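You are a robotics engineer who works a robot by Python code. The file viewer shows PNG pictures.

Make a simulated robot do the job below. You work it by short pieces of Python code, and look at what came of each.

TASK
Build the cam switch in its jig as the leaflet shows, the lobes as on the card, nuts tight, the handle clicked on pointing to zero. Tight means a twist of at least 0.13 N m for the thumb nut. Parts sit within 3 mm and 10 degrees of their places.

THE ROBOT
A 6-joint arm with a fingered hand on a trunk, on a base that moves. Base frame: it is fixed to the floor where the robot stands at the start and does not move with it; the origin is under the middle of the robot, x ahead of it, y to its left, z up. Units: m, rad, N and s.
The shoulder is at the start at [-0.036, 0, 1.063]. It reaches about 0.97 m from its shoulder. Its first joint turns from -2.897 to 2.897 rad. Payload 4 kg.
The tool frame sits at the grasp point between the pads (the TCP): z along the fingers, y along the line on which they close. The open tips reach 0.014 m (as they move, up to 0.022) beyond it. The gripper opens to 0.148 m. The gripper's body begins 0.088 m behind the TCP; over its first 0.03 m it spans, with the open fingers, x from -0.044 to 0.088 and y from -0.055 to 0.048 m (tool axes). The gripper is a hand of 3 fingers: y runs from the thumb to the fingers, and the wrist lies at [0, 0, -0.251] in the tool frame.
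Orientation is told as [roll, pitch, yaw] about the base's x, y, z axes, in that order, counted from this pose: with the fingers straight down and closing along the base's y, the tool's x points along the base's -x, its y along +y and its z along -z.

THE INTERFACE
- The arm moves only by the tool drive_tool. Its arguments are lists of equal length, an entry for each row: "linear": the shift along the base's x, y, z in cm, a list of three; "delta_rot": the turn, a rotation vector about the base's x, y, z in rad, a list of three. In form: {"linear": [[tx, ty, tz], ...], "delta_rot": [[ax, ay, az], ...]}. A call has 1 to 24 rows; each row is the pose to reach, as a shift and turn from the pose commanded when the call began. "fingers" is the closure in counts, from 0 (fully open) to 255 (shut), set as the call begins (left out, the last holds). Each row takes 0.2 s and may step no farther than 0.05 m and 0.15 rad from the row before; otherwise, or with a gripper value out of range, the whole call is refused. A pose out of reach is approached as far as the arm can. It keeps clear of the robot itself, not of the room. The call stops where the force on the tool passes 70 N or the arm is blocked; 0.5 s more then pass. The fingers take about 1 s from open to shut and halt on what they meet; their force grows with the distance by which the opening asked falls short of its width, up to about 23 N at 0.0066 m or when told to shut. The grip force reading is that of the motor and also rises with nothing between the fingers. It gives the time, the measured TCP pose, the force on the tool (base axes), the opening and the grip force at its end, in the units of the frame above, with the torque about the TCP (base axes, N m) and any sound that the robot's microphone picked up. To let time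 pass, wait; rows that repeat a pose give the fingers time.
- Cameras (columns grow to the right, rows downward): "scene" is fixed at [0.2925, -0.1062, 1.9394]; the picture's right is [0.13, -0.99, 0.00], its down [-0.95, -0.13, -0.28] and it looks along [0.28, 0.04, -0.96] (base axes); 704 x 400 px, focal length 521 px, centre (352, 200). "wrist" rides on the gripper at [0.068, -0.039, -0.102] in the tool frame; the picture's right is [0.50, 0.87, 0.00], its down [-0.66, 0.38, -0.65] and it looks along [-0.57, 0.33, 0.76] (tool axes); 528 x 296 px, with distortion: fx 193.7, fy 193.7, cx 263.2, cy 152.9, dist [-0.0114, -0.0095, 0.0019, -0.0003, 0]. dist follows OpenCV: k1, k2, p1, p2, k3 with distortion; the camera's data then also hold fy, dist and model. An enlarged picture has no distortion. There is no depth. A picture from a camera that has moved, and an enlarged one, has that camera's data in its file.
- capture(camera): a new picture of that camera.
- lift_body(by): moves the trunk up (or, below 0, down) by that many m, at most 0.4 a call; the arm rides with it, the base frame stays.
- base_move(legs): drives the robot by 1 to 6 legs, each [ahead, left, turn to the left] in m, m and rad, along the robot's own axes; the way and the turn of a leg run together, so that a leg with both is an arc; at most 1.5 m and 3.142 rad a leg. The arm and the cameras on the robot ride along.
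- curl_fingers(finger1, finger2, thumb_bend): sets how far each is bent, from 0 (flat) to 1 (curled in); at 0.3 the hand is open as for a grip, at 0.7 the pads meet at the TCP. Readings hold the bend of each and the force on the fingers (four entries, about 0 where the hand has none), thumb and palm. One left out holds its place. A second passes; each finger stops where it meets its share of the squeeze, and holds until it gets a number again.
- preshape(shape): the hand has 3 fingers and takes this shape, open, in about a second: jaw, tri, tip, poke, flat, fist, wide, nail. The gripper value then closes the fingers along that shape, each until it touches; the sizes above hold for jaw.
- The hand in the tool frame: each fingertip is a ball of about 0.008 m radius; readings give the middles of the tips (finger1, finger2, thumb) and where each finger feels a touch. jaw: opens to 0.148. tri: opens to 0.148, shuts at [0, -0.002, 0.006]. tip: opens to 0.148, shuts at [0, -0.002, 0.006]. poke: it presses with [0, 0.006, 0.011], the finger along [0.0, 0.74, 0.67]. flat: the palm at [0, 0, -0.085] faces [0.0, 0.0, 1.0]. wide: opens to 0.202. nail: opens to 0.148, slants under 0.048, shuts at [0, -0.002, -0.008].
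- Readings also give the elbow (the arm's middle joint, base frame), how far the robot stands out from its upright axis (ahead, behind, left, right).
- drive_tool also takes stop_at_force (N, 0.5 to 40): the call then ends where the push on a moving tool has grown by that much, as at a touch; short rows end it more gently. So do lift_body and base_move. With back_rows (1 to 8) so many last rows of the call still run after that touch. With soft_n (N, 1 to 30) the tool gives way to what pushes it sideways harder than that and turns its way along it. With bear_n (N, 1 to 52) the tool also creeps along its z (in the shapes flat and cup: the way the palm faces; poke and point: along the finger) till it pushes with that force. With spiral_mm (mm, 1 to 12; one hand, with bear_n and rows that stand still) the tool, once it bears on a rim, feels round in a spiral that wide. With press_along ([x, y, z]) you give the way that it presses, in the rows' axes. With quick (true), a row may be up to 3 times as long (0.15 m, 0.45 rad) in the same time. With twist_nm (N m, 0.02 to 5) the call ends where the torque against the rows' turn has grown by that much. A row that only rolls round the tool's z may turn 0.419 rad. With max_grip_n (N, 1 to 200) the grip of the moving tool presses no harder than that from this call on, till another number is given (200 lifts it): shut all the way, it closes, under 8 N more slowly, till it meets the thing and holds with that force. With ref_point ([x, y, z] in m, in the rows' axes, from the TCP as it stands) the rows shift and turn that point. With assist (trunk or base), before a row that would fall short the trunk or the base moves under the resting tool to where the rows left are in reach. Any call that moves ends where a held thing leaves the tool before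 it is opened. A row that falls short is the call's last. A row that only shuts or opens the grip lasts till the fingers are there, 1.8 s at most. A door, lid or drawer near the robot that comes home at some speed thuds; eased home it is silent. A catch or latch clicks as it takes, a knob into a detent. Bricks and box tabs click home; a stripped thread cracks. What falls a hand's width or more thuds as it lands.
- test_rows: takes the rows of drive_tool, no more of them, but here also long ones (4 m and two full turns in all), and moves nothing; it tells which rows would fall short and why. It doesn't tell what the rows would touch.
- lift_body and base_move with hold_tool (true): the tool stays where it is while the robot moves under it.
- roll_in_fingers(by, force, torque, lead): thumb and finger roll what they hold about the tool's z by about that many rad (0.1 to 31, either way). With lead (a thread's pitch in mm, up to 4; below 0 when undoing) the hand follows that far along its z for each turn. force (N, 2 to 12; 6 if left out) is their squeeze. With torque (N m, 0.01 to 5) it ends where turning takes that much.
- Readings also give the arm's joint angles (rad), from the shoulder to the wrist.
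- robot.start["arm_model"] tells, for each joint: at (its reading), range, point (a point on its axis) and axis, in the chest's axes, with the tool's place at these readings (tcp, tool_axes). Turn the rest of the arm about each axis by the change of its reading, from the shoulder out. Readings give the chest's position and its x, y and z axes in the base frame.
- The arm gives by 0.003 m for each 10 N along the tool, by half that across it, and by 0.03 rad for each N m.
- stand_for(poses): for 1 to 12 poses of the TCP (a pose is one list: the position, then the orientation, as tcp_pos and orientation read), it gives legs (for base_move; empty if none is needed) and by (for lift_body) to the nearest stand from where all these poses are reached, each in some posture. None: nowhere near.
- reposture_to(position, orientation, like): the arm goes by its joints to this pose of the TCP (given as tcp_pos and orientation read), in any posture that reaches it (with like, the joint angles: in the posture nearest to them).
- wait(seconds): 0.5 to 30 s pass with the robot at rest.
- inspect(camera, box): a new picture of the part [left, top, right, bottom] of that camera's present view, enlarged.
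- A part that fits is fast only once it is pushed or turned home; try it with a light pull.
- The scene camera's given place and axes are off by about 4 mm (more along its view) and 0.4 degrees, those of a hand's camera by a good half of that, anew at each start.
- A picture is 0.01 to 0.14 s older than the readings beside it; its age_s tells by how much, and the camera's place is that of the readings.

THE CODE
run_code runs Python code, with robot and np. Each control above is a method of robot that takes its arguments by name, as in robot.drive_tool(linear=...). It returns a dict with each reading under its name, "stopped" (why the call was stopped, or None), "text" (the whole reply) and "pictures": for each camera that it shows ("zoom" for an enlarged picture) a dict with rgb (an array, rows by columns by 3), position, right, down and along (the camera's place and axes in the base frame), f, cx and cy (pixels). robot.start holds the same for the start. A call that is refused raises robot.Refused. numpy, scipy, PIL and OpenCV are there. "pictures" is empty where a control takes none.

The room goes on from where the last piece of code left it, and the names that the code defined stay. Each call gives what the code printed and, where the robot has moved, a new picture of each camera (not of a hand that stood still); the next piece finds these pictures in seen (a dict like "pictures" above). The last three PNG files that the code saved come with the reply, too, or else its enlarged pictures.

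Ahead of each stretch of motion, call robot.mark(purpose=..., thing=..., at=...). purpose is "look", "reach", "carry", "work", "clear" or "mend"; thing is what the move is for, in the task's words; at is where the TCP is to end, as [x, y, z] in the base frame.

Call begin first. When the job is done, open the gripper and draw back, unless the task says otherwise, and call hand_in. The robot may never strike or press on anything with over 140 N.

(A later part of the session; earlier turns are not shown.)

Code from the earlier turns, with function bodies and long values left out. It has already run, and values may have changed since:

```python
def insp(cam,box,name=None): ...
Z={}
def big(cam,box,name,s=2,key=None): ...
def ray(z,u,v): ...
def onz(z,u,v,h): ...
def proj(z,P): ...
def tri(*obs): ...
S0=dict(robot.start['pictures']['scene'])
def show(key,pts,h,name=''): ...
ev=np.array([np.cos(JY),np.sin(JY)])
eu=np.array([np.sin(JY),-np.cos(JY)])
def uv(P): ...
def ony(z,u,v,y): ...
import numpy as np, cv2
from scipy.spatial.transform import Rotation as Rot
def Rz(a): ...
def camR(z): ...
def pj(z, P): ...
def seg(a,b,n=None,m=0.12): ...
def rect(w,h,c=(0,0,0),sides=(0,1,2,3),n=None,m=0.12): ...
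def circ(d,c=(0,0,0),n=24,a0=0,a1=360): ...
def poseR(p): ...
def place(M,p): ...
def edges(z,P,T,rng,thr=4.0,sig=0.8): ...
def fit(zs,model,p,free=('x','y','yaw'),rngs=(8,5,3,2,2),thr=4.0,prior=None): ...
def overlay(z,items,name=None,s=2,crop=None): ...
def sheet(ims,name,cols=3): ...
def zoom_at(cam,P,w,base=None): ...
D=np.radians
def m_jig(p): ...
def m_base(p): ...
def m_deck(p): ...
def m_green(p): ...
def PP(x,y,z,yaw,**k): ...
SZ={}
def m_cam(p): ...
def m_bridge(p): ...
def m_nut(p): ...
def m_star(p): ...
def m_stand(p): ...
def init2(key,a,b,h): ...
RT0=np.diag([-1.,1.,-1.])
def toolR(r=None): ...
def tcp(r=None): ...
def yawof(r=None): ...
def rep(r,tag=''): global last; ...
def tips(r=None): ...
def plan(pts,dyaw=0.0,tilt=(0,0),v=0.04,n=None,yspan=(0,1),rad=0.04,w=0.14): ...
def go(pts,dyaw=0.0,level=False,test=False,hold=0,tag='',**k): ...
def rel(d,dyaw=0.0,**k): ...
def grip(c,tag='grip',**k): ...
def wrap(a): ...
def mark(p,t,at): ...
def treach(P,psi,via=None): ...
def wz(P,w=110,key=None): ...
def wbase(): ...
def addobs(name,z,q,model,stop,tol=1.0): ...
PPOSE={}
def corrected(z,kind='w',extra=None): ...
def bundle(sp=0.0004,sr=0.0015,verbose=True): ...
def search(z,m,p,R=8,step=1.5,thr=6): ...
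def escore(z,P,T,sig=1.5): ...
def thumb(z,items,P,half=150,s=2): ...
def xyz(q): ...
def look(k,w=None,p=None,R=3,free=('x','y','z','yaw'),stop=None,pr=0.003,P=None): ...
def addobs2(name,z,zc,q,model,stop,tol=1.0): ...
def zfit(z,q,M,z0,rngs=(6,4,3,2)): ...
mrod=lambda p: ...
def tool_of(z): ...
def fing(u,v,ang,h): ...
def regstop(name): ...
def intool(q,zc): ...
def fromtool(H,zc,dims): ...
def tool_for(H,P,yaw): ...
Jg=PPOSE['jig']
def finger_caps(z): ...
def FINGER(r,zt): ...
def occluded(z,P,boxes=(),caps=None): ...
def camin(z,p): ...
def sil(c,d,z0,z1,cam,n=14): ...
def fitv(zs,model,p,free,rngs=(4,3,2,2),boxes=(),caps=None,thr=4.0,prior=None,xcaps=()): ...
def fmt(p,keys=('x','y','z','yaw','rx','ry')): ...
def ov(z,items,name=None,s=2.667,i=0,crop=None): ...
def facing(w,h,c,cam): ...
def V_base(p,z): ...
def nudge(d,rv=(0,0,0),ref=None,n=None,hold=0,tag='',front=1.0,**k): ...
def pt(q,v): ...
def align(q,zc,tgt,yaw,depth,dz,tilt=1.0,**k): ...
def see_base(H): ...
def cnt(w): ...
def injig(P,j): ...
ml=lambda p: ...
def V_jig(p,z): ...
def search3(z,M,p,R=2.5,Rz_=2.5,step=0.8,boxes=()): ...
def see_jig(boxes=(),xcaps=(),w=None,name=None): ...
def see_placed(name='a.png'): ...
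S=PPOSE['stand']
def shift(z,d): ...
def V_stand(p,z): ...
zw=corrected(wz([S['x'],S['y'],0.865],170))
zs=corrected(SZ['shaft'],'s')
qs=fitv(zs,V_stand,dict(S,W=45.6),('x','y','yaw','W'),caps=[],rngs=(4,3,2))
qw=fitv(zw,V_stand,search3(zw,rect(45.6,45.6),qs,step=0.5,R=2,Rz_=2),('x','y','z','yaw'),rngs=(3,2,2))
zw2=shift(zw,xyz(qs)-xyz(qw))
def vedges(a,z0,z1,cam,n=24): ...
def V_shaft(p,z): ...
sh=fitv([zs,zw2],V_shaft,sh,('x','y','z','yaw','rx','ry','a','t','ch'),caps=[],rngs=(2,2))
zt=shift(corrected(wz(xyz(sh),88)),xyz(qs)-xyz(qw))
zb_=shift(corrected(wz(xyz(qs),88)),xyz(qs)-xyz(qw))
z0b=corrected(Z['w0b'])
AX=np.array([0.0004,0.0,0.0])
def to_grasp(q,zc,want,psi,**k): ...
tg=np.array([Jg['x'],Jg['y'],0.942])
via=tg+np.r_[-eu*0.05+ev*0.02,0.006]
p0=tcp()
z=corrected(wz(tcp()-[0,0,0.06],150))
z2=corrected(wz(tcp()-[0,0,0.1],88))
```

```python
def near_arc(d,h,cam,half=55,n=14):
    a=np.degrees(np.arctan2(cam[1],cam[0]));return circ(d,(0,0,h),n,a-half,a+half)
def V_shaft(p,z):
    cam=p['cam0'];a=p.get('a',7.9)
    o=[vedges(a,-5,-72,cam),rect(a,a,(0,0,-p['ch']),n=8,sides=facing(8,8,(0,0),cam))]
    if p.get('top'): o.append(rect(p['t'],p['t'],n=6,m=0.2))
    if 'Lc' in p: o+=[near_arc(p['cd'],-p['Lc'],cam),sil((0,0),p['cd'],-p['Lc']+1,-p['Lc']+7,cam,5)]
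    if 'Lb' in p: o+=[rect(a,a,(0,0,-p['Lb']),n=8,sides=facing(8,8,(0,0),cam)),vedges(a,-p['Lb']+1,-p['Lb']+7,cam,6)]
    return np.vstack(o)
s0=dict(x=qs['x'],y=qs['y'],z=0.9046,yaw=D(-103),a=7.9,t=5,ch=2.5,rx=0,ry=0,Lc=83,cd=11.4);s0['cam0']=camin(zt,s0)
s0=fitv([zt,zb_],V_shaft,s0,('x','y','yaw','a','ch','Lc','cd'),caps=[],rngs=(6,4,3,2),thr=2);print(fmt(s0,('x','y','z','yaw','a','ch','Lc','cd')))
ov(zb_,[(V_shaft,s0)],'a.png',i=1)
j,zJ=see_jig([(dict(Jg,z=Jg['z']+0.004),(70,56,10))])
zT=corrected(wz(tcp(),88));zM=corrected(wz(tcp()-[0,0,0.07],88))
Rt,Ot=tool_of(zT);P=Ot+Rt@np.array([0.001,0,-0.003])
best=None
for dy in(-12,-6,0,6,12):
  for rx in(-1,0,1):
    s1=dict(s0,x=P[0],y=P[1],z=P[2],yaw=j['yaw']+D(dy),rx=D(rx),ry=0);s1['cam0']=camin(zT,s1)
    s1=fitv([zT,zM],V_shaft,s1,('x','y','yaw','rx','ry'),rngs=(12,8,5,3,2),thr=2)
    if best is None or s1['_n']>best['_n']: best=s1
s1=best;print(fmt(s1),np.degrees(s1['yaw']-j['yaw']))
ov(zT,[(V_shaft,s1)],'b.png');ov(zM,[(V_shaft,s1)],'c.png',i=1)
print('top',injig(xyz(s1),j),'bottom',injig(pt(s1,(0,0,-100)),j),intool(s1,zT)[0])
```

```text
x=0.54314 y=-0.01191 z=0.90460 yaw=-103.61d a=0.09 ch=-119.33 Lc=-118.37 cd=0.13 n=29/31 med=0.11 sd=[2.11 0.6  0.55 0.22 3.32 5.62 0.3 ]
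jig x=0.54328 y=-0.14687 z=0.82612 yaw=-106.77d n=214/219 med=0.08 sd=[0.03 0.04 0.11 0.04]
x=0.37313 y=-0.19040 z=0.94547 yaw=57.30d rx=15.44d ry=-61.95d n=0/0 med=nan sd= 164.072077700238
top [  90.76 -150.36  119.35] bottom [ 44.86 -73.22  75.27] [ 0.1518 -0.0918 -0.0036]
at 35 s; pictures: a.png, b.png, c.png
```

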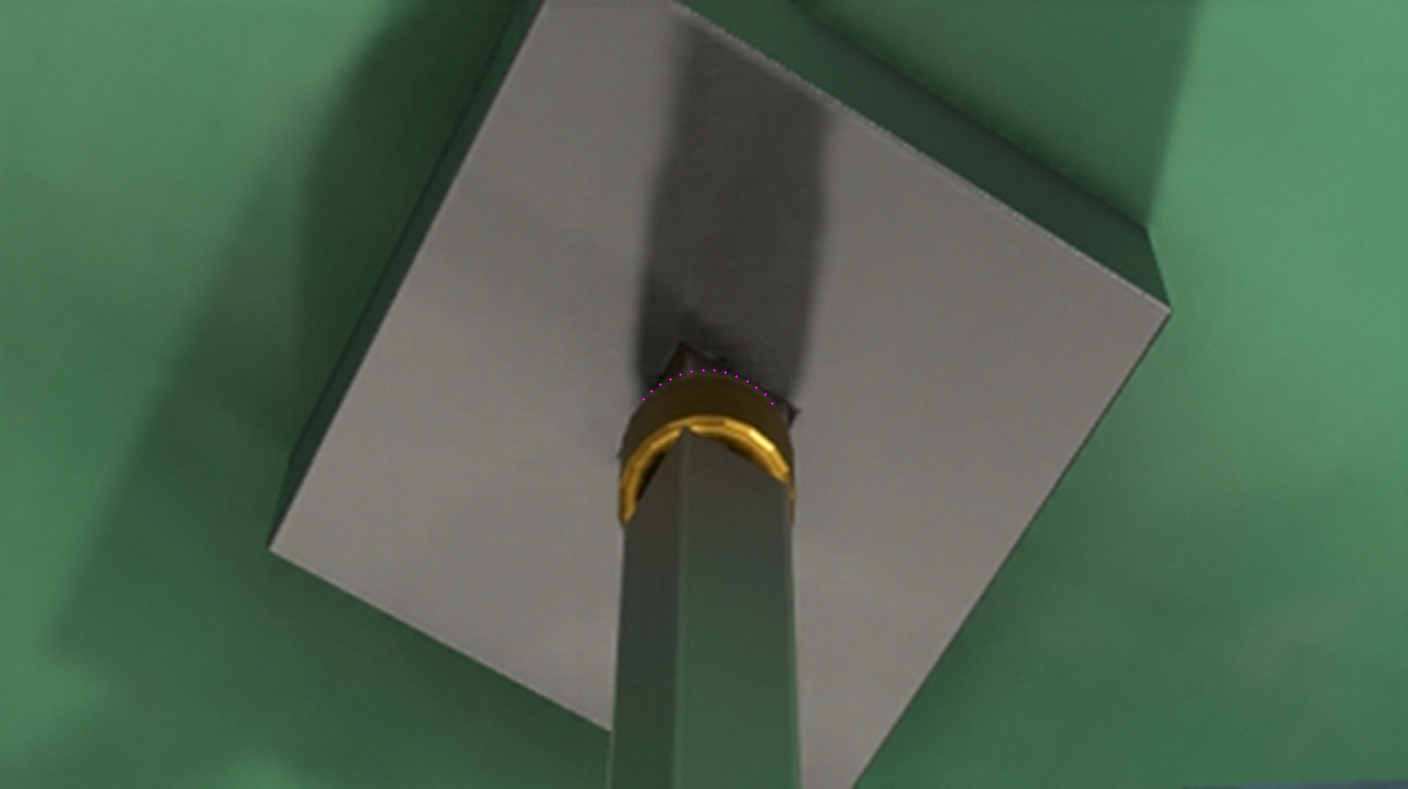

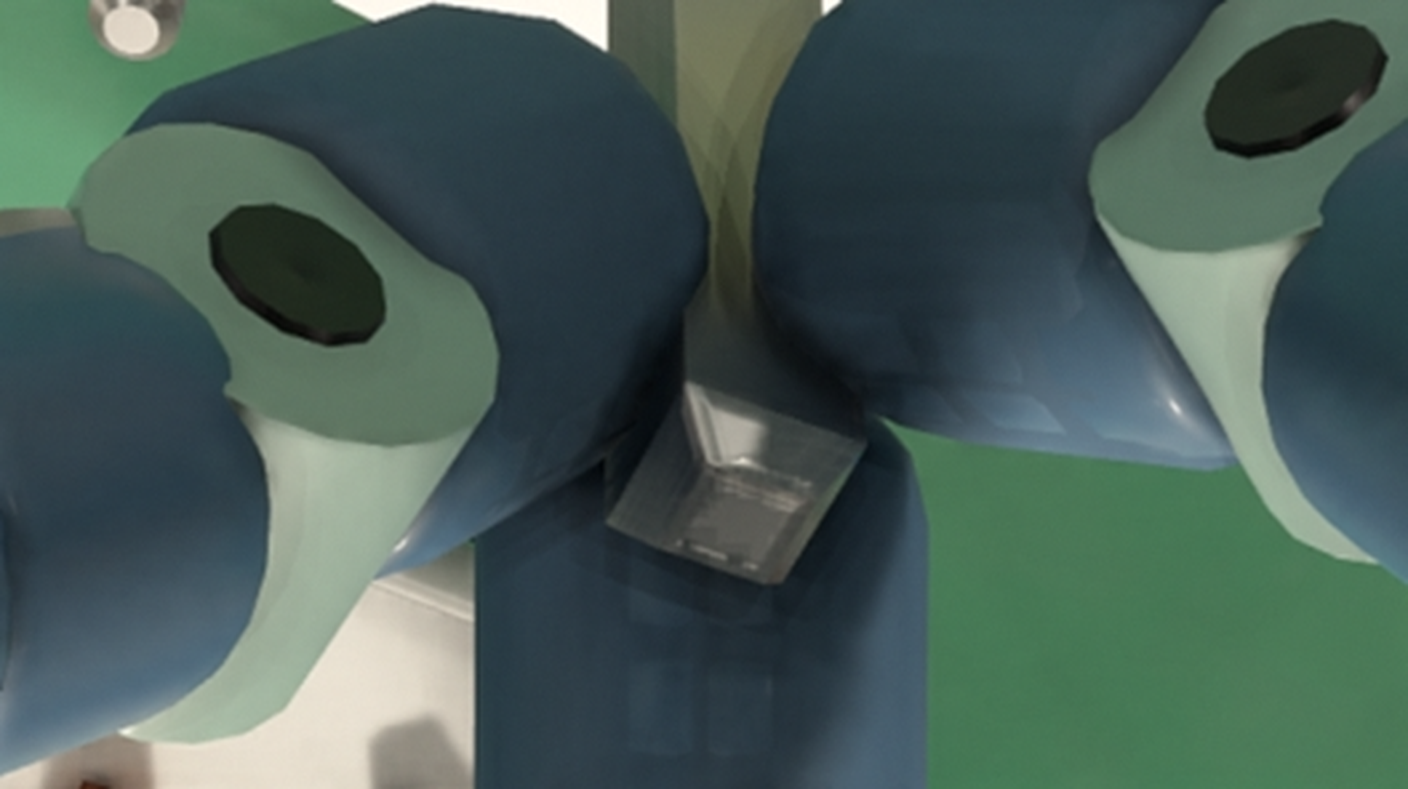

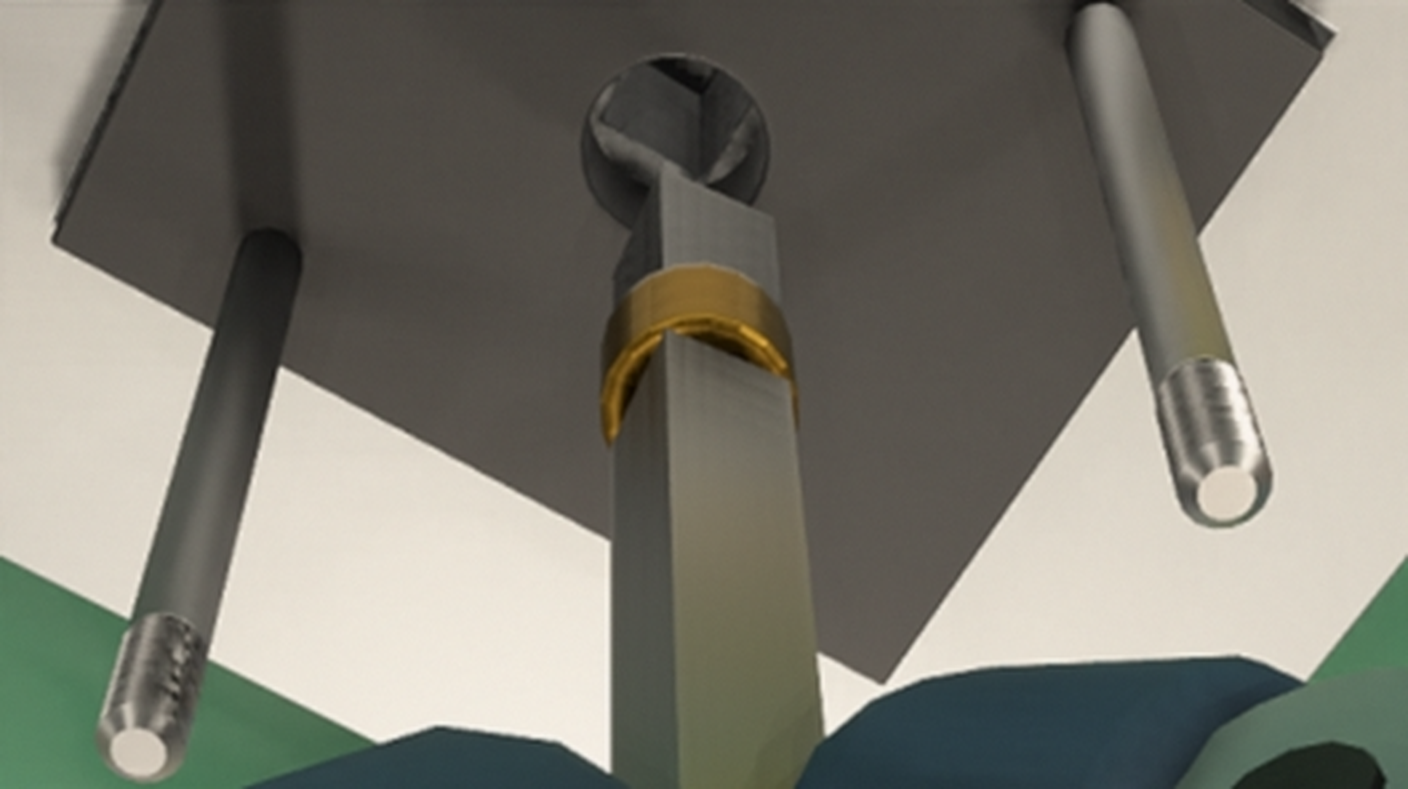

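```python
s0=dict(x=qs['x'],y=qs['y'],z=0.9046,yaw=D(-103),a=7.9,t=5,ch=2.5,rx=0,ry=0,Lc=83,cd=11.4);s0['cam0']=camin(zt,s0)
s0=fitv([zt,zb_],V_shaft,s0,('x','y','yaw','ch','Lc','cd'),caps=[],rngs=(6,4,3,2),thr=2,prior={'x':0.00003,'y':0.0002});print(fmt(s0,('x','y','z','yaw','a','ch','Lc','cd')))
ov(zb_,[(V_shaft,s0)],'a.png',i=1)
best=None
for dy in(-12,-6,0,6,12):
  for rx in(-1,0,1):
    s1=dict(s0,x=P[0],y=P[1],z=P[2],yaw=j['yaw']+D(dy),rx=D(rx),ry=0);s1['cam0']=camin(zT,s1)
    s1=fitv([zT,zM],V_shaft,s1,('x','y','yaw','rx','ry'),rngs=(12,8,5,3,2),thr=2,prior={'x':0.001,'y':0.001})
    if best is None or s1['_n']>best['_n']: best=s1
s1=best;print(fmt(s1),np.degrees(s1['yaw']-j['yaw']))
s1=fitv([zT,zM],V_shaft,dict(s1,Lb=99),('Lb',),rngs=(12,8,5,3,2),thr=2);print(s1['Lb'])
s1=fitv([zT,zM],V_shaft,s1,('x','y','yaw','rx','ry','Lb'),rngs=(3,2),thr=2);print(fmt(s1),np.degrees(s1['yaw']-j['yaw']),s1['Lb'])
ov(zT,[(V_shaft,s1,None)],'b.png');ov(zM,[(V_shaft,s1)],'c.png',i=1)
print('top',injig(xyz(s1),j),'bottom',injig(pt(s1,(0,0,-100)),j),intool(s1,zT)[0])
```

```text
x=0.61952 y=0.00996 z=0.90460 yaw=-102.51d a=7.90 ch=0.93 Lc=83.70 cd=11.73 n=89/102 med=0.29 sd=[0.03 0.02 0.35 0.09 0.23 0.07]
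x=0.54411 y=-0.14420 z=0.94547 yaw=-101.31d rx=-0.83d ry=0.12d n=41/68 med=0.57 sd=[0.04 0.09 0.49 0.09 0.05] 5.4587962940676755
100.10640083082883
x=0.54418 y=-0.14393 z=0.94547 yaw=-101.45d rx=-1.16d ry=0.11d n=64/93 med=0.35 sd=[0.03 0.06 0.42 0.05 0.03 0.15] 5.320589374649979 100.50638681646741
top [ -3.07   0.01 119.35] bottom [-1.08  0.41 19.37] [ 0.0011  0.0016 -0.003 ]
at 35 s; pictures: a.png, b.png, c.png
```

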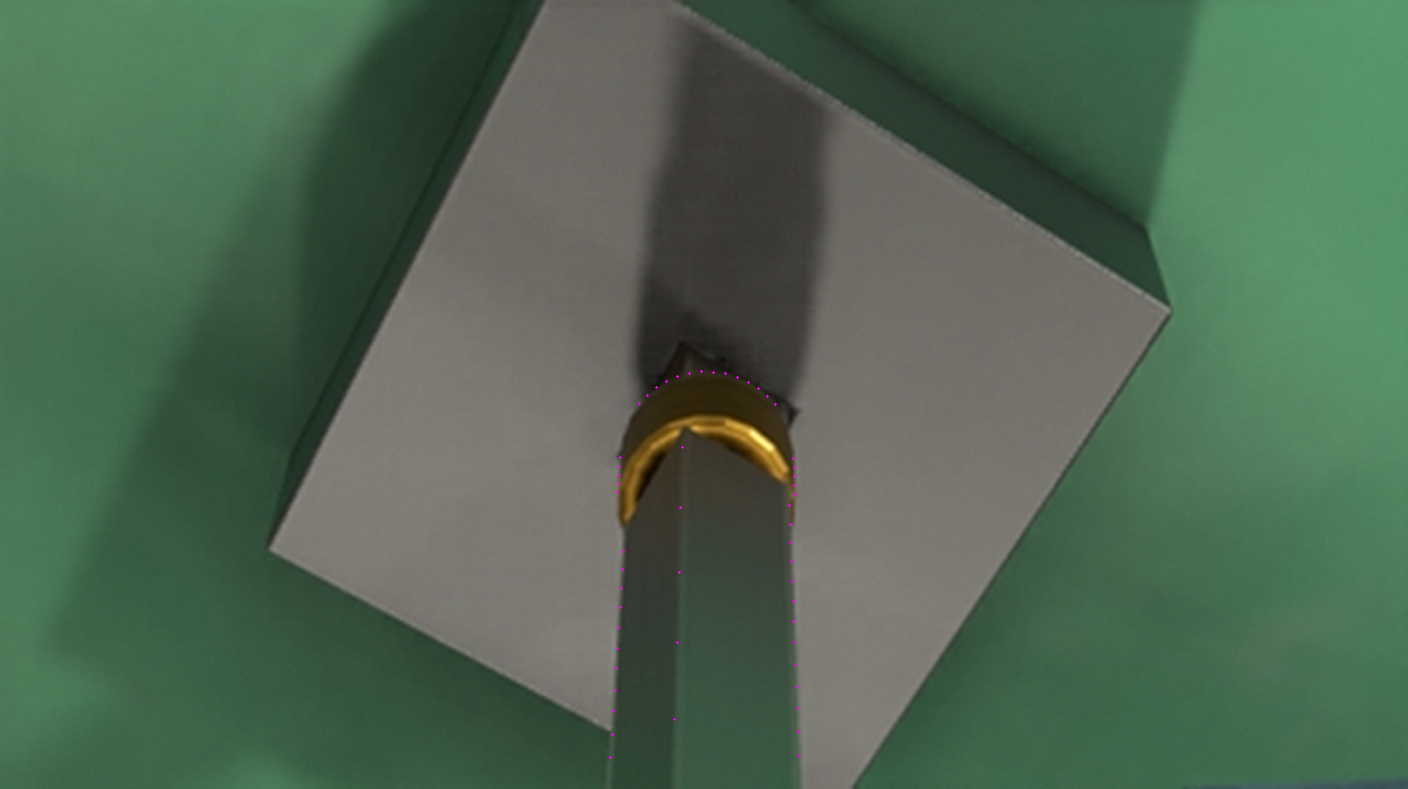

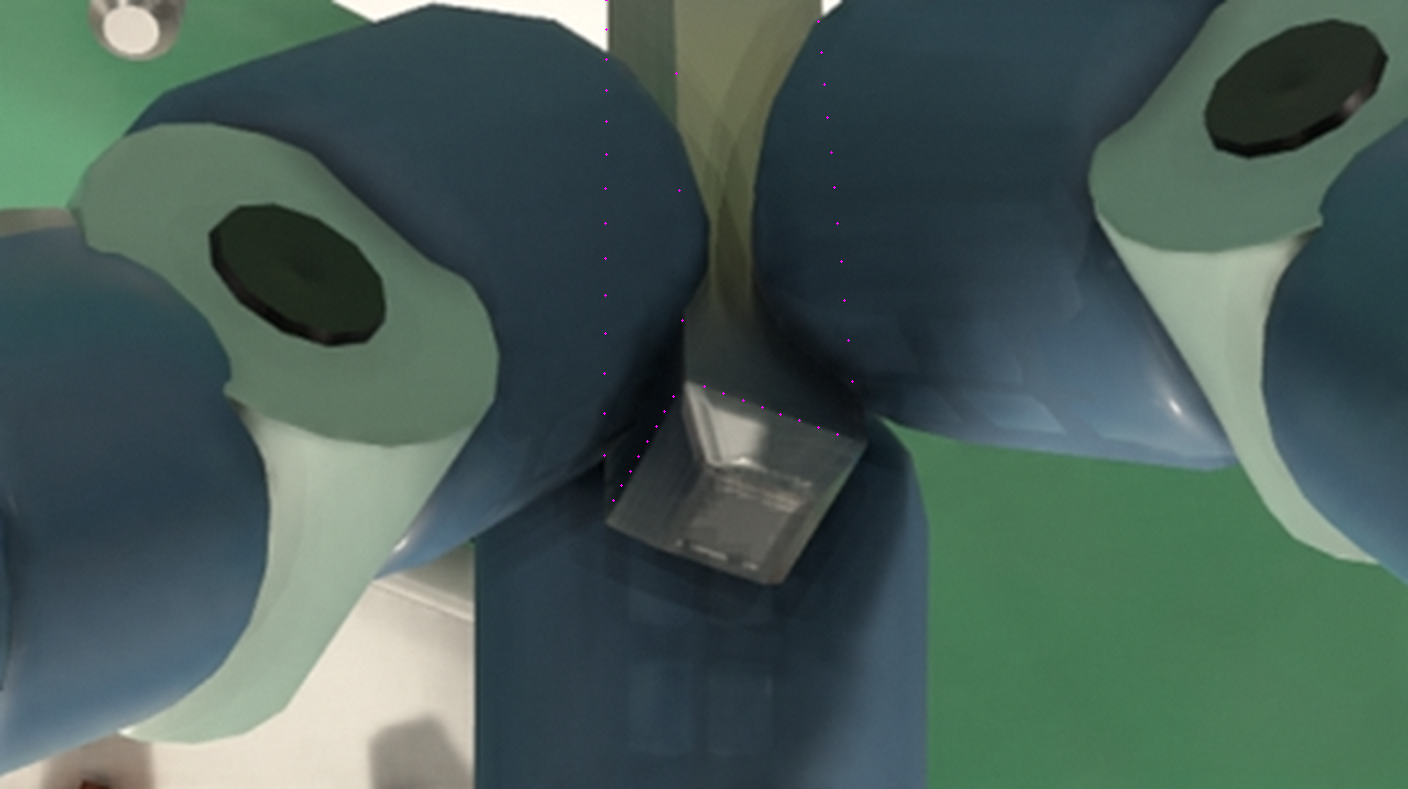

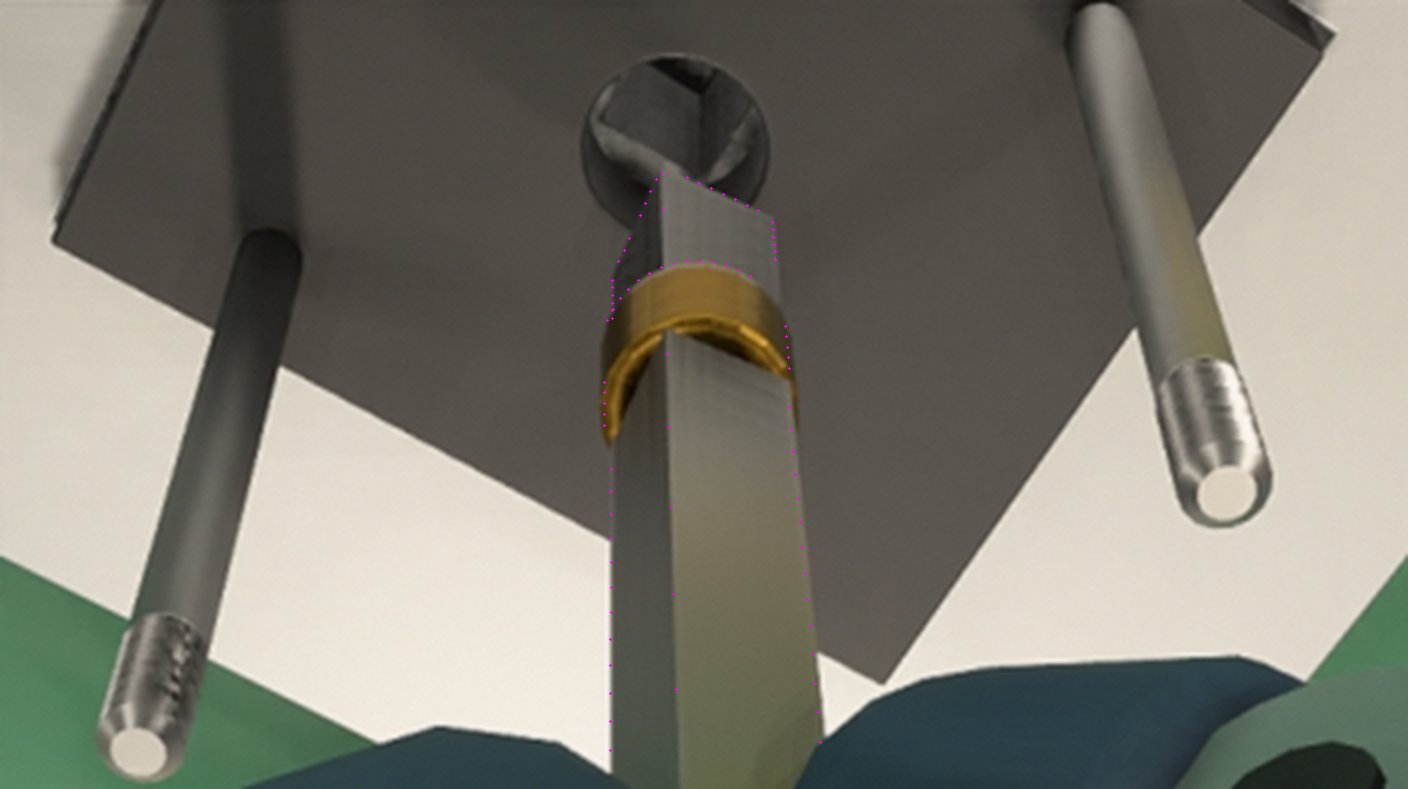

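```python
HS=intool(s1,zT);SD={k:s1[k] for k in('a','t','ch','Lc','cd','Lb')}
align(s1,zT,xyz(j)+np.r_[eu*0.0002,0],j['yaw'],101,-0.011,n=3,front=0.67)
def see_shaft_held(H,name='a.png'):
    j,zJ=see_jig([(dict(Jg,z=Jg['z']+0.004),(70,56,10))])
    zT=corrected(wz(tcp(),88));zM=corrected(wz(tcp()-[0,0,0.065],88))
    s=fromtool(H,zT,SD);s['cam0']=camin(zT,s)
    if pt(s,(0,0,-100))[2]<j['z']+0.005: s.pop('Lb')
    s=fitv([zT,zM],V_shaft,s,('x','y','yaw','rx','ry'),rngs=(8,5,3,2),thr=2,prior={'x':0.001,'y':0.001});print(fmt(s),'dyaw',np.degrees(s['yaw']-j['yaw']))
    print('top',injig(xyz(s),j),'bottom',injig(pt(s,(0,0,-100)),j),intool(s,zT)[0]);ov(zM,[(V_shaft,s)],name,i=1)
    return s,j,zT
s1,j,zT=see_shaft_held(HS)
```

```text
nudge mm [ -1.02  -3.13 -11.01] deg [ 1.16 -0.11 -5.32]
 t=36.0 stop: None | tcp [0.5429, -0.1468, 0.9299] ori(deg) [  1.03   0.4  -21.94] F [-0.2, -0.1, -0.4] M [0.01, 0.0, 0.0] | w 0.0059 gf 11.8 ff [12.5, 11.6, 0.0, 0.1, 7.9, 0.0] J7 -1.199
   > touch: [[0.0059, 0.0046, 0.0054], [-0.0025, 0.0043, 0.006], [0.0004, -0.0034, 0.005]]
   > joints allow a turn about the tool's z of: [4.189, -1.745]
jig x=0.54359 y=-0.14686 z=0.82627 yaw=-106.82d n=211/213 med=0.07 sd=[0.03 0.03 0.1  0.04]
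x=0.54332 y=-0.14698 z=0.93388 yaw=-106.24d rx=-0.31d ry=0.46d n=69/90 med=0.27 sd=[0.03 0.04 0.32 0.04 0.03] dyaw 0.5800300631104042
top [  0.19  -0.23 107.61] bottom [ 0.95 -0.85  7.61] [ 0.0011  0.0017 -0.003 ]
at 36 s; pictures: scene, wrist, a.png
```

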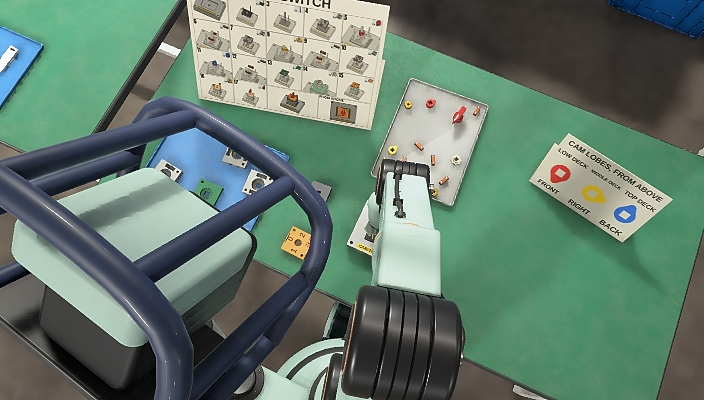

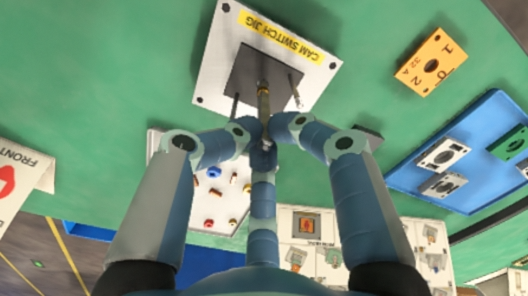

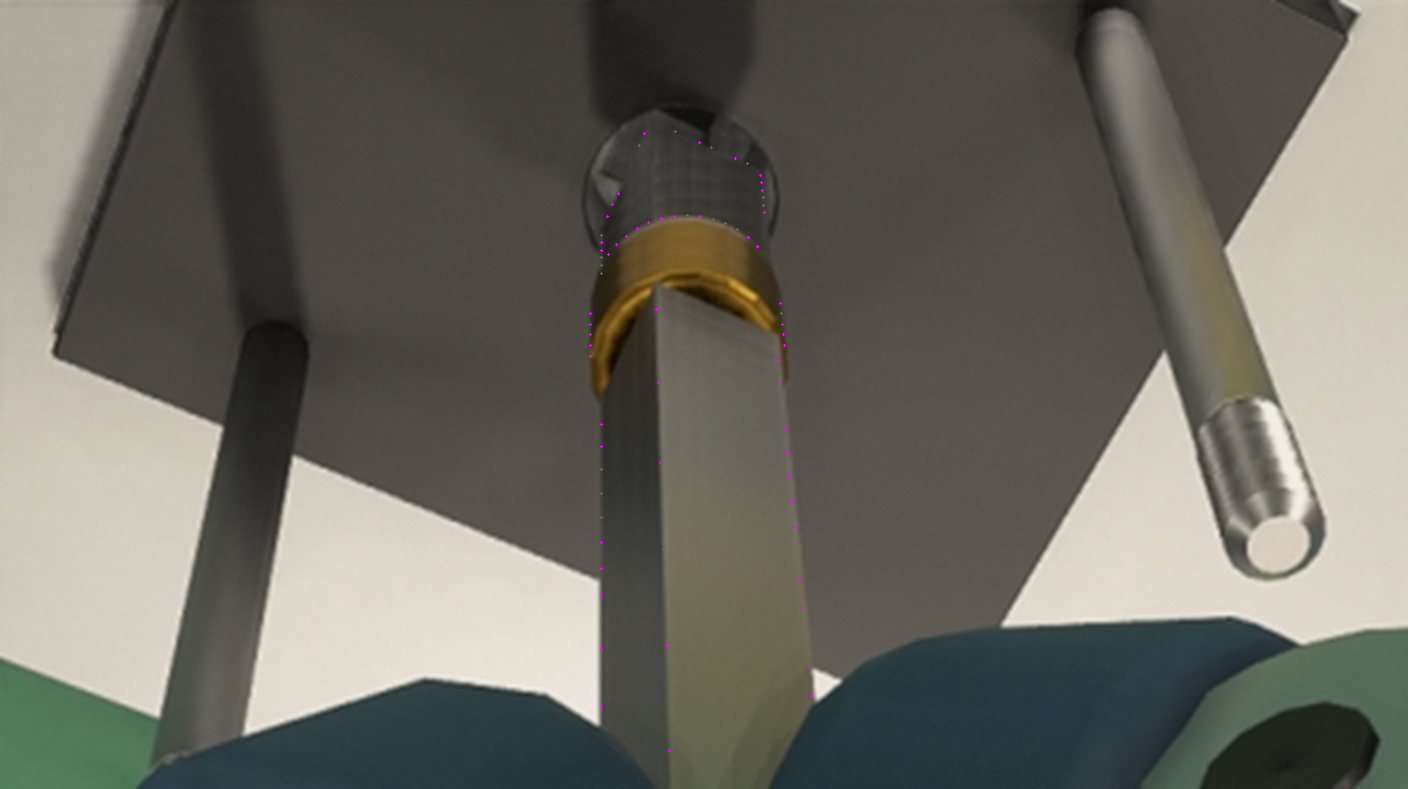

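```python
HS=intool(s1,zT)
align(s1,zT,xyz(j)+np.r_[eu*0.0002,0],j['yaw'],101,-0.033,tilt=0,n=11,front=0.09,stop_at_force=4)
s1,j,zT=see_shaft_held(HS)
```

```text
nudge mm [  1.02   0.46 -33.  ] deg [ 0.   -0.   -0.58]
 t=39.0 stop: stopped in row 11: the force on the tool changed by as much as was asked; the commanded pose now lies on the row's line, as far along as the tool got | tcp [0.5446, -0.1479, 0.899] ori(deg) [  1.03   0.29 -22.63] F [-0.2, 0.3, 0.3] M [-0.01, 0.01, -0.02] | w 0.0059 gf 11.9 ff [13.5, 12.1, 0.0, 0.0, 7.3, 0.0] J7 -1.183
   > touch: [[0.0063, 0.0051, 0.0049], [-0.0032, 0.0045, 0.005], [0.0002, -0.002, 0.0056]]
   > joints allow a turn about the tool's z of: [4.189, -1.745]
   > stopped in row 11: the force on the tool changed by as much as was asked; the commanded pose now lies on the row's line, as far along as the tool got
jig x=0.54334 y=-0.14587 z=0.82507 yaw=-106.85d n=207/208 med=0.07 sd=[0.03 0.03 0.09 0.04]
x=0.54409 y=-0.14664 z=0.90216 yaw=-106.86d rx=0.31d ry=1.61d n=43/49 med=0.24 sd=[0.05 0.08 0.5  0.09 0.39] dyaw -0.012970299504883126
top [ 0.52  0.93 77.1 ] bottom [  0.83  -1.92 -22.86] [ 0.0009  0.0015 -0.003 ]
at 39 s; pictures: scene, wrist, a.png
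```

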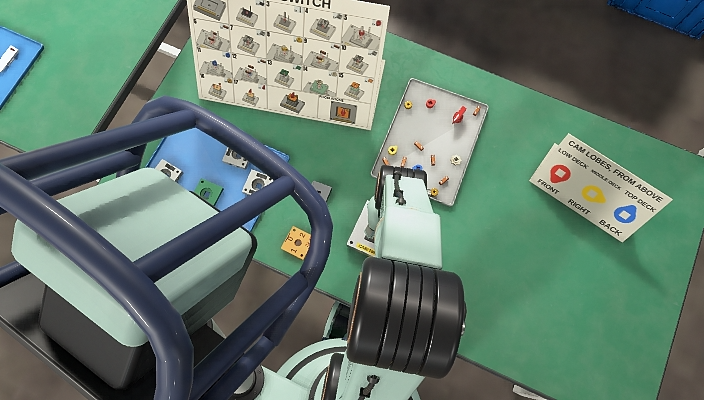

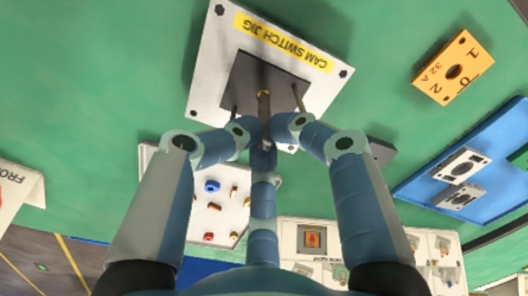

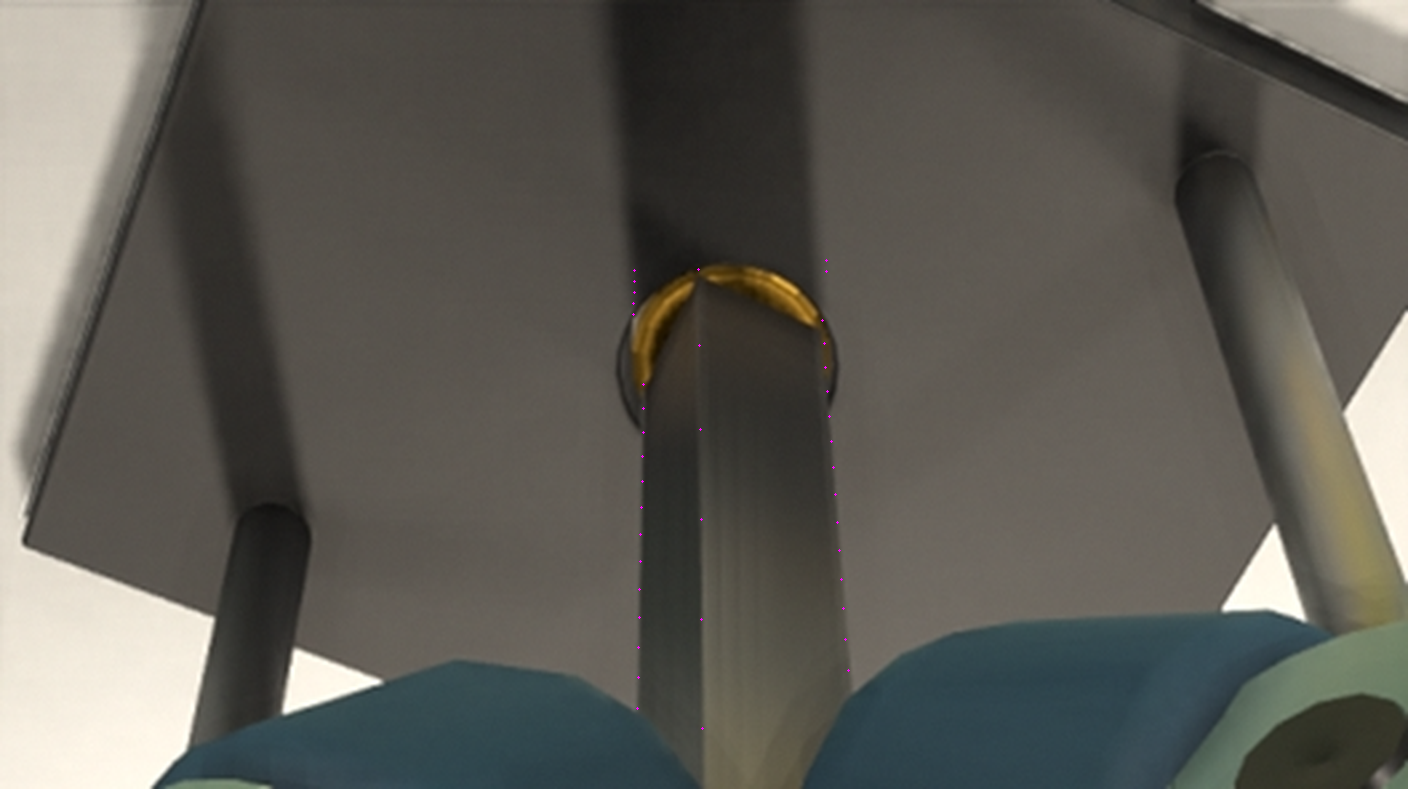

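```python
zsb=dict(corrected(Z['sb'],'s'),s=2);zw1=dict(corrected(Z['w1blue']),s=2.6667);zw0=dict(corrected(Z['w0b']),s=2.6667)
print('corner BR',tri((zsb,1184,243),(zw0,412,472)))
zsc=dict(corrected(Z['sc'],'s'),s=2)
print('corner FR',tri((zsc,203,503),(zw0,893,279),(zw1,1075,212)))
zs=corrected(zoom_at('scene',[0.62,0.25,0.81],200),'s')
zs0=corrected(S0,'s')
zsa=dict(corrected(Z['sa'],'s'),s=2)
for h in(0.812,):
    RIM={'right':[onz(zsb,1184,275,h),onz(zsb,905,790,h)],'front':[onz(zsa,190,610,h),onz(zsa,600,797,h)],'back':[onz(zsb,700,28,h),onz(zsb,1160,232,h)],'left':[onz(zsa,175,555,h),onz(zsa,500,10,h)]}
def dline(P,L):
    a,b=L[0][:2],L[1][:2];t=(b-a)/np.linalg.norm(b-a);d=np.array(P[:2])-a;return abs(d[0]*t[1]-d[1]*t[0])*1000
for k in('deckA','deckB','deckC','green'):
    q=PPOSE[k];print(k,{n:[round(dline(pt(q,(28*sx,28*sy,0)),L),1) for sx,sy in((-1,-1),(1,-1),(1,1),(-1,1))] for n,L in RIM.items()})
zt=corrected(Z['se'],'s');zt['s']=2;zw=dict(corrected(Z['w0c']),s=2.6667)
print('grey corner',tri((zt,1030,790),(zw,697,84)))
```

```text
corner BR (array([0.7003, 0.0936, 0.8083]), [np.float64(0.0002452121877916639), np.float64(0.00024521218779158287)])
corner FR (array([0.5128, 0.1494, 0.8091]), [np.float64(0.00019759232471330598), np.float64(0.0006509590188935072), np.float64(0.0007706770169783222)])
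deckA {'right': [np.float64(266.0), np.float64(210.3), np.float64(204.6), np.float64(260.3)], 'front': [np.float64(11.5), np.float64(4.9), np.float64(60.5), np.float64(67.1)], 'back': [np.float64(186.3), np.float64(192.5), np.float64(136.8), np.float64(130.6)], 'left': [np.float64(18.9), np.float64(74.5), np.float64(81.3), np.float64(25.7)]}
deckB {'right': [np.float64(141.2), np.float64(134.3), np.float64(78.7), np.float64(85.7)], 'front': [np.float64(175.6), np.float64(119.9), np.float64(126.0), np.float64(181.7)], 'back': [np.float64(21.1), np.float64(76.7), np.float64(70.1), np.float64(14.5)], 'left': [np.float64(146.8), np.float64(152.7), np.float64(208.4), np.float64(202.5)]}
deckC {'right': [np.float64(58.2), np.float64(2.4), np.float64(7.4), np.float64(63.2)], 'front': [np.float64(73.5), np.float64(77.6), np.float64(133.5), np.float64(129.3)], 'back': [np.float64(122.5), np.float64(117.9), np.float64(62.1), np.float64(66.7)], 'left': [np.float64(227.9), np.float64(283.8), np.float64(279.8), np.float64(224.0)]}
green {'right': [np.float64(100.9), np.float64(102.5), np.float64(158.5), np.float64(156.9)], 'front': [np.float64(9.2), np.float64(65.2), np.float64(64.5), np.float64(8.5)], 'back': [np.float64(187.2), np.float64(131.2), np.float64(132.4), np.float64(188.4)], 'left': [np.float64(184.0), np.float64(183.5), np.float64(127.5), np.float64(128.0)]}
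grey corner (array([ 0.6353, -0.2924,  0.8103]), [np.float64(0.0019264013434331431), np.float64(0.0019264013434330345)])
at 39 s; pictures: 228_zoom.png
```

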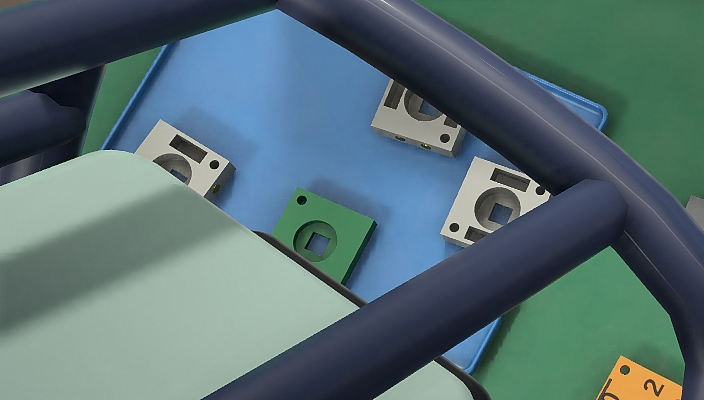

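```python
mark('clear','shaft',tcp()+[0,0,0.03])
grip(cnt(0.013),'open')
p0=tcp();go([[p0[0],p0[1],0.928]],level=True,n=2)
SING={'thumb':270,'f1':30,'f2':150}
def psi_for(az,single):   # tool yaw that puts that finger at world azimuth az
    return az-(np.pi-D(SING[single]))
def edir(single): a=D(SING[single]);return np.array([np.cos(a),np.sin(a),0])
def near(psi,ref): return ref+wrap(psi-ref)
q=PPOSE['deckC'];psi=near(psi_for(q['yaw']+np.pi,'f1'),D(-70));want=-edir('f1')*0.0045+[0,0,0.002]
T=xyz(q)-Rz(psi)@RT0@(want+AX);print(T,np.degrees(psi))
mark('reach','low deck',T)
p0=tcp();go([[p0[0]+0.005,p0[1]+0.03,0.935],[T[0],T[1],0.935],T+[0,0,0.035]],dyaw=psi-yawof(),fingers=cnt(0.077),rad=0.05,yspan=(0,0.8))
def V_deck(p,z):
    return np.vstack([rect(56,56,m=0.05),circ(29.7,n=40),circ(6.25,(21,21,0),12),circ(6.25,(-21,-21,0),12),rect(25,8.95,(0,21,0),n=12),rect(25,8.95,(0,-21,0),n=12)])
def see_part(k,V,size,p=None,free=('x','y','z','yaw'),R=3,boxes=(),name='a.png',prior=None,step=0.8,Rz_=2.5,thr=4):
    p=p or PPOSE[k];b=wbase();dist=(xyz(p)-b['position'])@b['along']
    zc=corrected(wz(xyz(p),float(np.clip(size/1000/dist*193.7*1.7,88,400))))
    q=search3(zc,V(p,zc),p,R=R,Rz_=Rz_,step=step,boxes=boxes) if R else p
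    q=fitv(zc,V,q,free,rngs=(4,3,2,2),boxes=boxes,prior=prior,thr=thr);print(k,fmt(q),'| d',np.round((xyz(q)-xyz(p))*1000,2),'tool',np.round(intool(q,zc)[0]*1000,2))
    if name: ov(zc,[(V,q)],name)
    return q,zc
q,zc=see_part('deckC',V_deck,75)
```

```text
open t=39.8 stop: None | tcp [0.5447, -0.1479, 0.899] ori(deg) [  1.03   0.29 -22.63] F [0.0, 0.8, 0.8] M [0.05, 0.01, -0.01] | w 0.0111 gf 0.1 ff [0.2, 0.2, 0.0, 0.0, 0.0, 0.0] J7 -1.182
   > mean force: [0.05, 0.15, 0.44]
   > joints allow a turn about the tool's z of: [4.189, -1.745]
 t=40.6 stop: None | tcp [0.5425, -0.1484, 0.9298] ori(deg) [  0.     0.23 -22.75] F [0.4, 0.4, -0.4] M [0.0, 0.0, -0.03] | w 0.0137 gf 0.1 ff [0.0, 0.1, 0.0, 0.0, 0.0, 0.1] J7 -1.15
   > joints allow a turn about the tool's z of: [4.189, -1.745]
[0.6208 0.1522 0.8198] -72.39152270549508
 t=43.5 stop: None | tcp [0.622, 0.1532, 0.8539] ori(deg) [  0.29  -0.06 -72.36] F [0.5, -0.1, 0.8] M [-0.01, -0.04, -0.03] | w 0.0762 gf 0.0 ff [0.1, 0.0, 0.0, 0.0, 0.1, 0.0] J7 0.503
   > joints allow a turn about the tool's z of: [2.443, -3.491]
deckC x=0.61989 y=0.14893 z=0.81810 yaw=-102.32d n=276/276 med=0.14 sd=[0.03 0.03 0.06 0.04] | d [0.17 0.71 0.3 ] tool [-1.81 -3.04 35.28]
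at 43 s; pictures: scene, wrist, a.png
```

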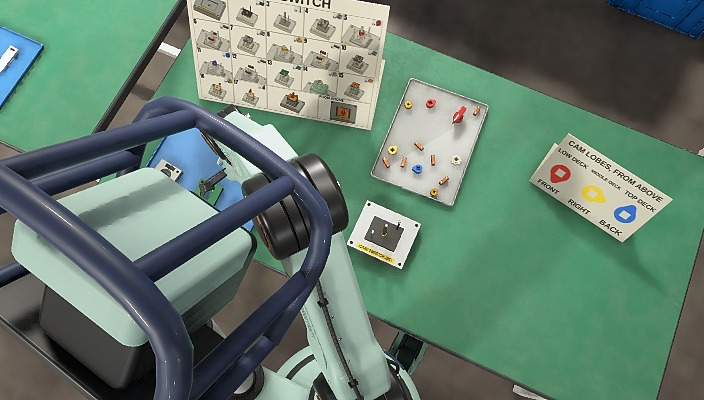

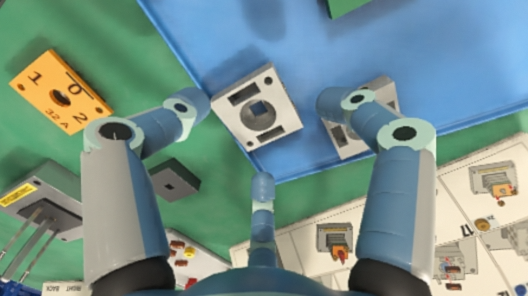

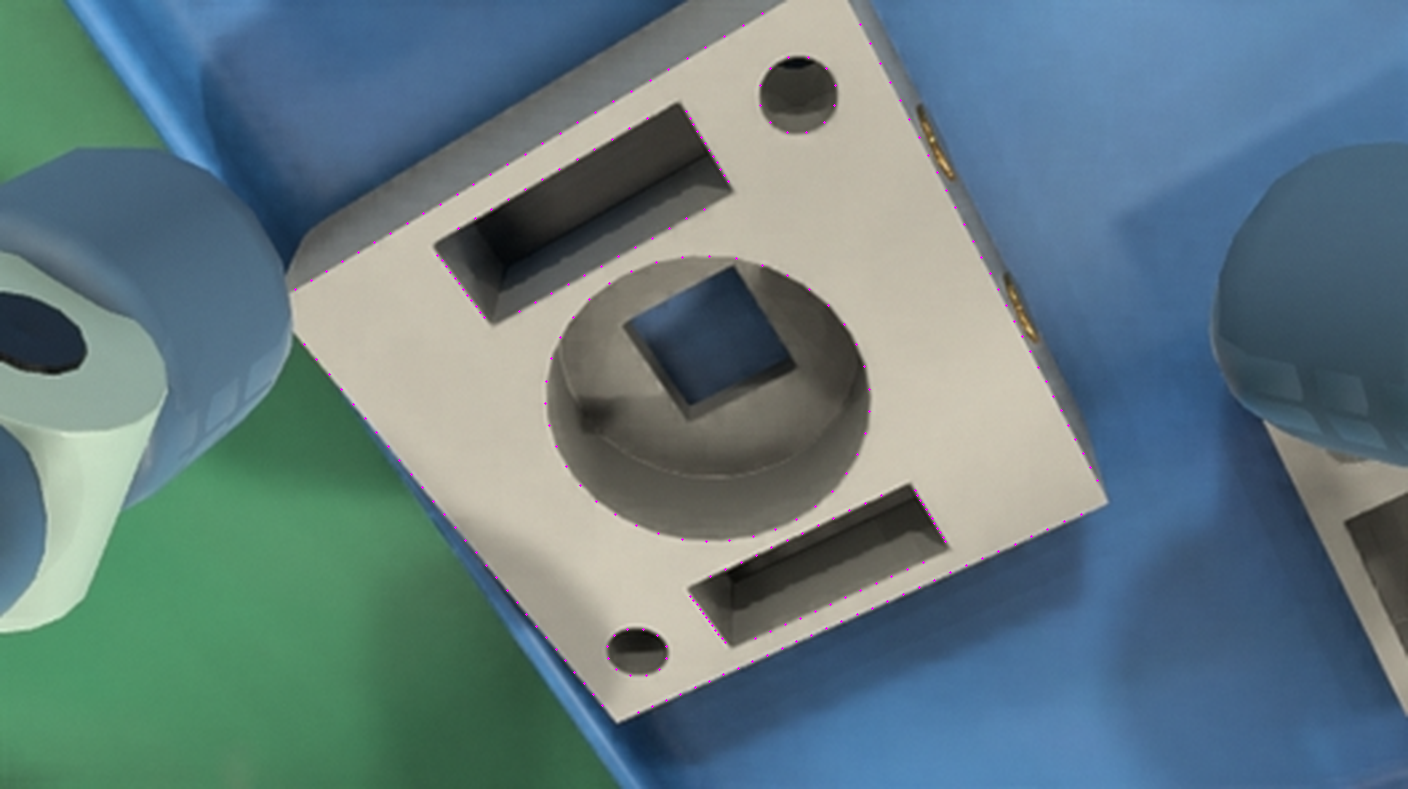

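```python
cam=camin(zc,q)
print('slot floor',zfit(zc,q,rect(25,8.95,(0,21,0),sides=[i for i in range(4) if i not in facing(25,9,(0,21),cam)]),-9,(10,6,3,2)),zfit(zc,q,rect(25,8.95,(0,-21,0),sides=[i for i in range(4) if i not in facing(25,9,(0,-21),cam)]),-9,(10,6,3,2)))
a=np.degrees(np.arctan2(cam[1],cam[0]))+180
print('pocket floor',zfit(zc,q,circ(29.7,n=30,a0=a-50,a1=a+50),-11.5,(10,6,3,2)))
r=fit(zc,lambda p:rect(p['h'],p['h'],(0,0,-12),sides=[i for i in range(4) if i not in facing(12,12,(0,0),cam)]),dict(q,h=12.5),('h',),rngs=(4,3));print('hole',r['h'])
zs=corrected(zoom_at('scene',[Jg['x'],Jg['y'],0.86],110),'s');zs2=corrected(zoom_at('scene',[Jg['x'],Jg['y'],0.86],60),'s')
js=fitv(zs,V_jig,Jg,('x','y','yaw'),caps=[]);print(fmt(js))
overlay(zs2,[np.array([pt(js,(0,0,79)),pt(js,(21.5,21.1,71.4)),pt(js,(-20.5,-20.9,71.4))])],'b.png')
to_grasp(q,zc,want,near(psi_for(q['yaw']+np.pi,'f1'),D(-70)),n=4,front=0.5)
grip(255,max_grip_n=10);print(tips())
q,zc=see_part('deckC',V_deck,75,free=('x','y','z','yaw','rx','ry'),R=3)
```

```text
slot floor (np.float64(-6.04), 25, 33) (np.float64(-6.28), 25, 33)
pocket floor (np.float64(-12.01), 16, 30)
Traceback (most recent call last):
  File "code49", line 6, in <module>
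    r=fit(zc,lambda p:rect(p['h'],p['h'],(0,0,-12),sides=[i for i in range(4) if i not in facing(12,12,(0,0),cam)]),dict(q,h=12.5),('h',),rngs=(4,3));print('hole',r['h'])
ValueError: operands could not be broadcast together with shapes (26,2) (24,2)
at 43 s; pictures: none, as the robot has not moved
```

```python
def zscan(z,q,M,hs):
    s=[escore(z,*place(M+np.array([0,0,h,0,0,0]),q),sig=1.0) for h in hs];i=np.argsort(s)[::-1][:3];return [(round(hs[k],2),round(s[k],1)) for k in i]
hs=np.arange(-14,-2,0.2)
for sy in(21,-21):
    far=[i for i in range(4) if i not in facing(-25,-9,(0,sy),cam)] ;
    for s in range(4): print(sy,s,zscan(zc,q,rect(25,8.95,(0,sy,0),sides=(s,),n=12,m=0.3),hs))
print(cam)
print([injig(onz(dict(zc,s=2.6667),u,v,q['z']-0.012),q) for u,v in[(622,325),(690,420),(797,368),(735,263)]])
zs=corrected(zoom_at('scene',[Jg['x'],Jg['y'],0.86],110),'s');zs2=corrected(zoom_at('scene',[Jg['x'],Jg['y'],0.86],60),'s')
js=fitv(zs,V_jig,Jg,('x','y','yaw'),caps=[]);print(fmt(js))
overlay(zs2,[np.array([pt(js,(0,0,79)),pt(js,(21.5,21.1,71.4)),pt(js,(-20.5,-20.9,71.4))])],'b.png')
zg=corrected(Z['w2t'])
for k in('br3','br5','br2'):
    qg=fit(zg,m_bridge,PPOSE[k],('x','y','yaw'),rngs=(4,3,2));cm=camin(zg,qg)
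    print(k,fmt(qg),[zscan(zg,qg,rect(24,8,sides=(s,),n=12),np.arange(-14,-3,0.2))[0] for s in facing(24,8,(0,0),cm)])
```

```text
21 0 [(np.float64(-3.4), np.float64(63.9)), (np.float64(-3.2), np.float64(63.9)), (np.float64(-3.0), np.float64(63.8))]
21 1 [(np.float64(-2.2), np.float64(41.2)), (np.float64(-3.0), np.float64(41.1)), (np.float64(-3.4), np.float64(40.7))]
21 2 [(np.float64(-14.0), np.float64(84.6)), (np.float64(-13.8), np.float64(64.7)), (np.float64(-6.0), np.float64(55.7))]
21 3 [(np.float64(-2.2), np.float64(52.5)), (np.float64(-2.4), np.float64(42.2)), (np.float64(-2.6), np.float64(38.6))]
-21 0 [(np.float64(-8.8), np.float64(79.1)), (np.float64(-8.6), np.float64(78.4)), (np.float64(-9.0), np.float64(77.2))]
-21 1 [(np.float64(-4.0), np.float64(44.8)), (np.float64(-3.8), np.float64(44.2)), (np.float64(-3.6), np.float64(43.5))]
-21 2 [(np.float64(-6.4), np.float64(55.0)), (np.float64(-6.2), np.float64(54.9)), (np.float64(-6.6), np.float64(53.8))]
-21 3 [(np.float64(-2.2), np.float64(32.1)), (np.float64(-2.4), np.float64(25.7)), (np.float64(-2.6), np.float64(22.1))]
[-43.3499 -67.7944 137.6411]
[array([  6.31,  -5.98, -12.  ]), array([  6.06,   6.25, -12.  ]), array([ -6.08,   6.49, -12.  ]), array([ -6.35,  -6.08, -12.  ])]
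x=0.54339 y=-0.14715 z=0.82439 yaw=-106.87d n=234/234 med=0.20 sd=[0.02 0.03 0.03]
br3 x=0.76795 y=-0.20364 z=0.81250 yaw=-127.91d n=60/72 med=0.23 sd= [(np.float64(-9.2), np.float64(66.6)), (np.float64(-8.6), np.float64(68.8))]
br5 x=0.69072 y=-0.26859 z=0.81250 yaw=136.30d n=60/72 med=0.26 sd= [(np.float64(-9.0), np.float64(65.4)), (np.float64(-10.2), np.float64(45.3))]
br2 x=0.72302 y=-0.17230 z=0.81250 yaw=166.34d n=48/72 med=0.50 sd= [(np.float64(-9.2), np.float64(55.2)), (np.float64(-3.4), np.float64(66.6))]
at 43 s; pictures: b.png
```

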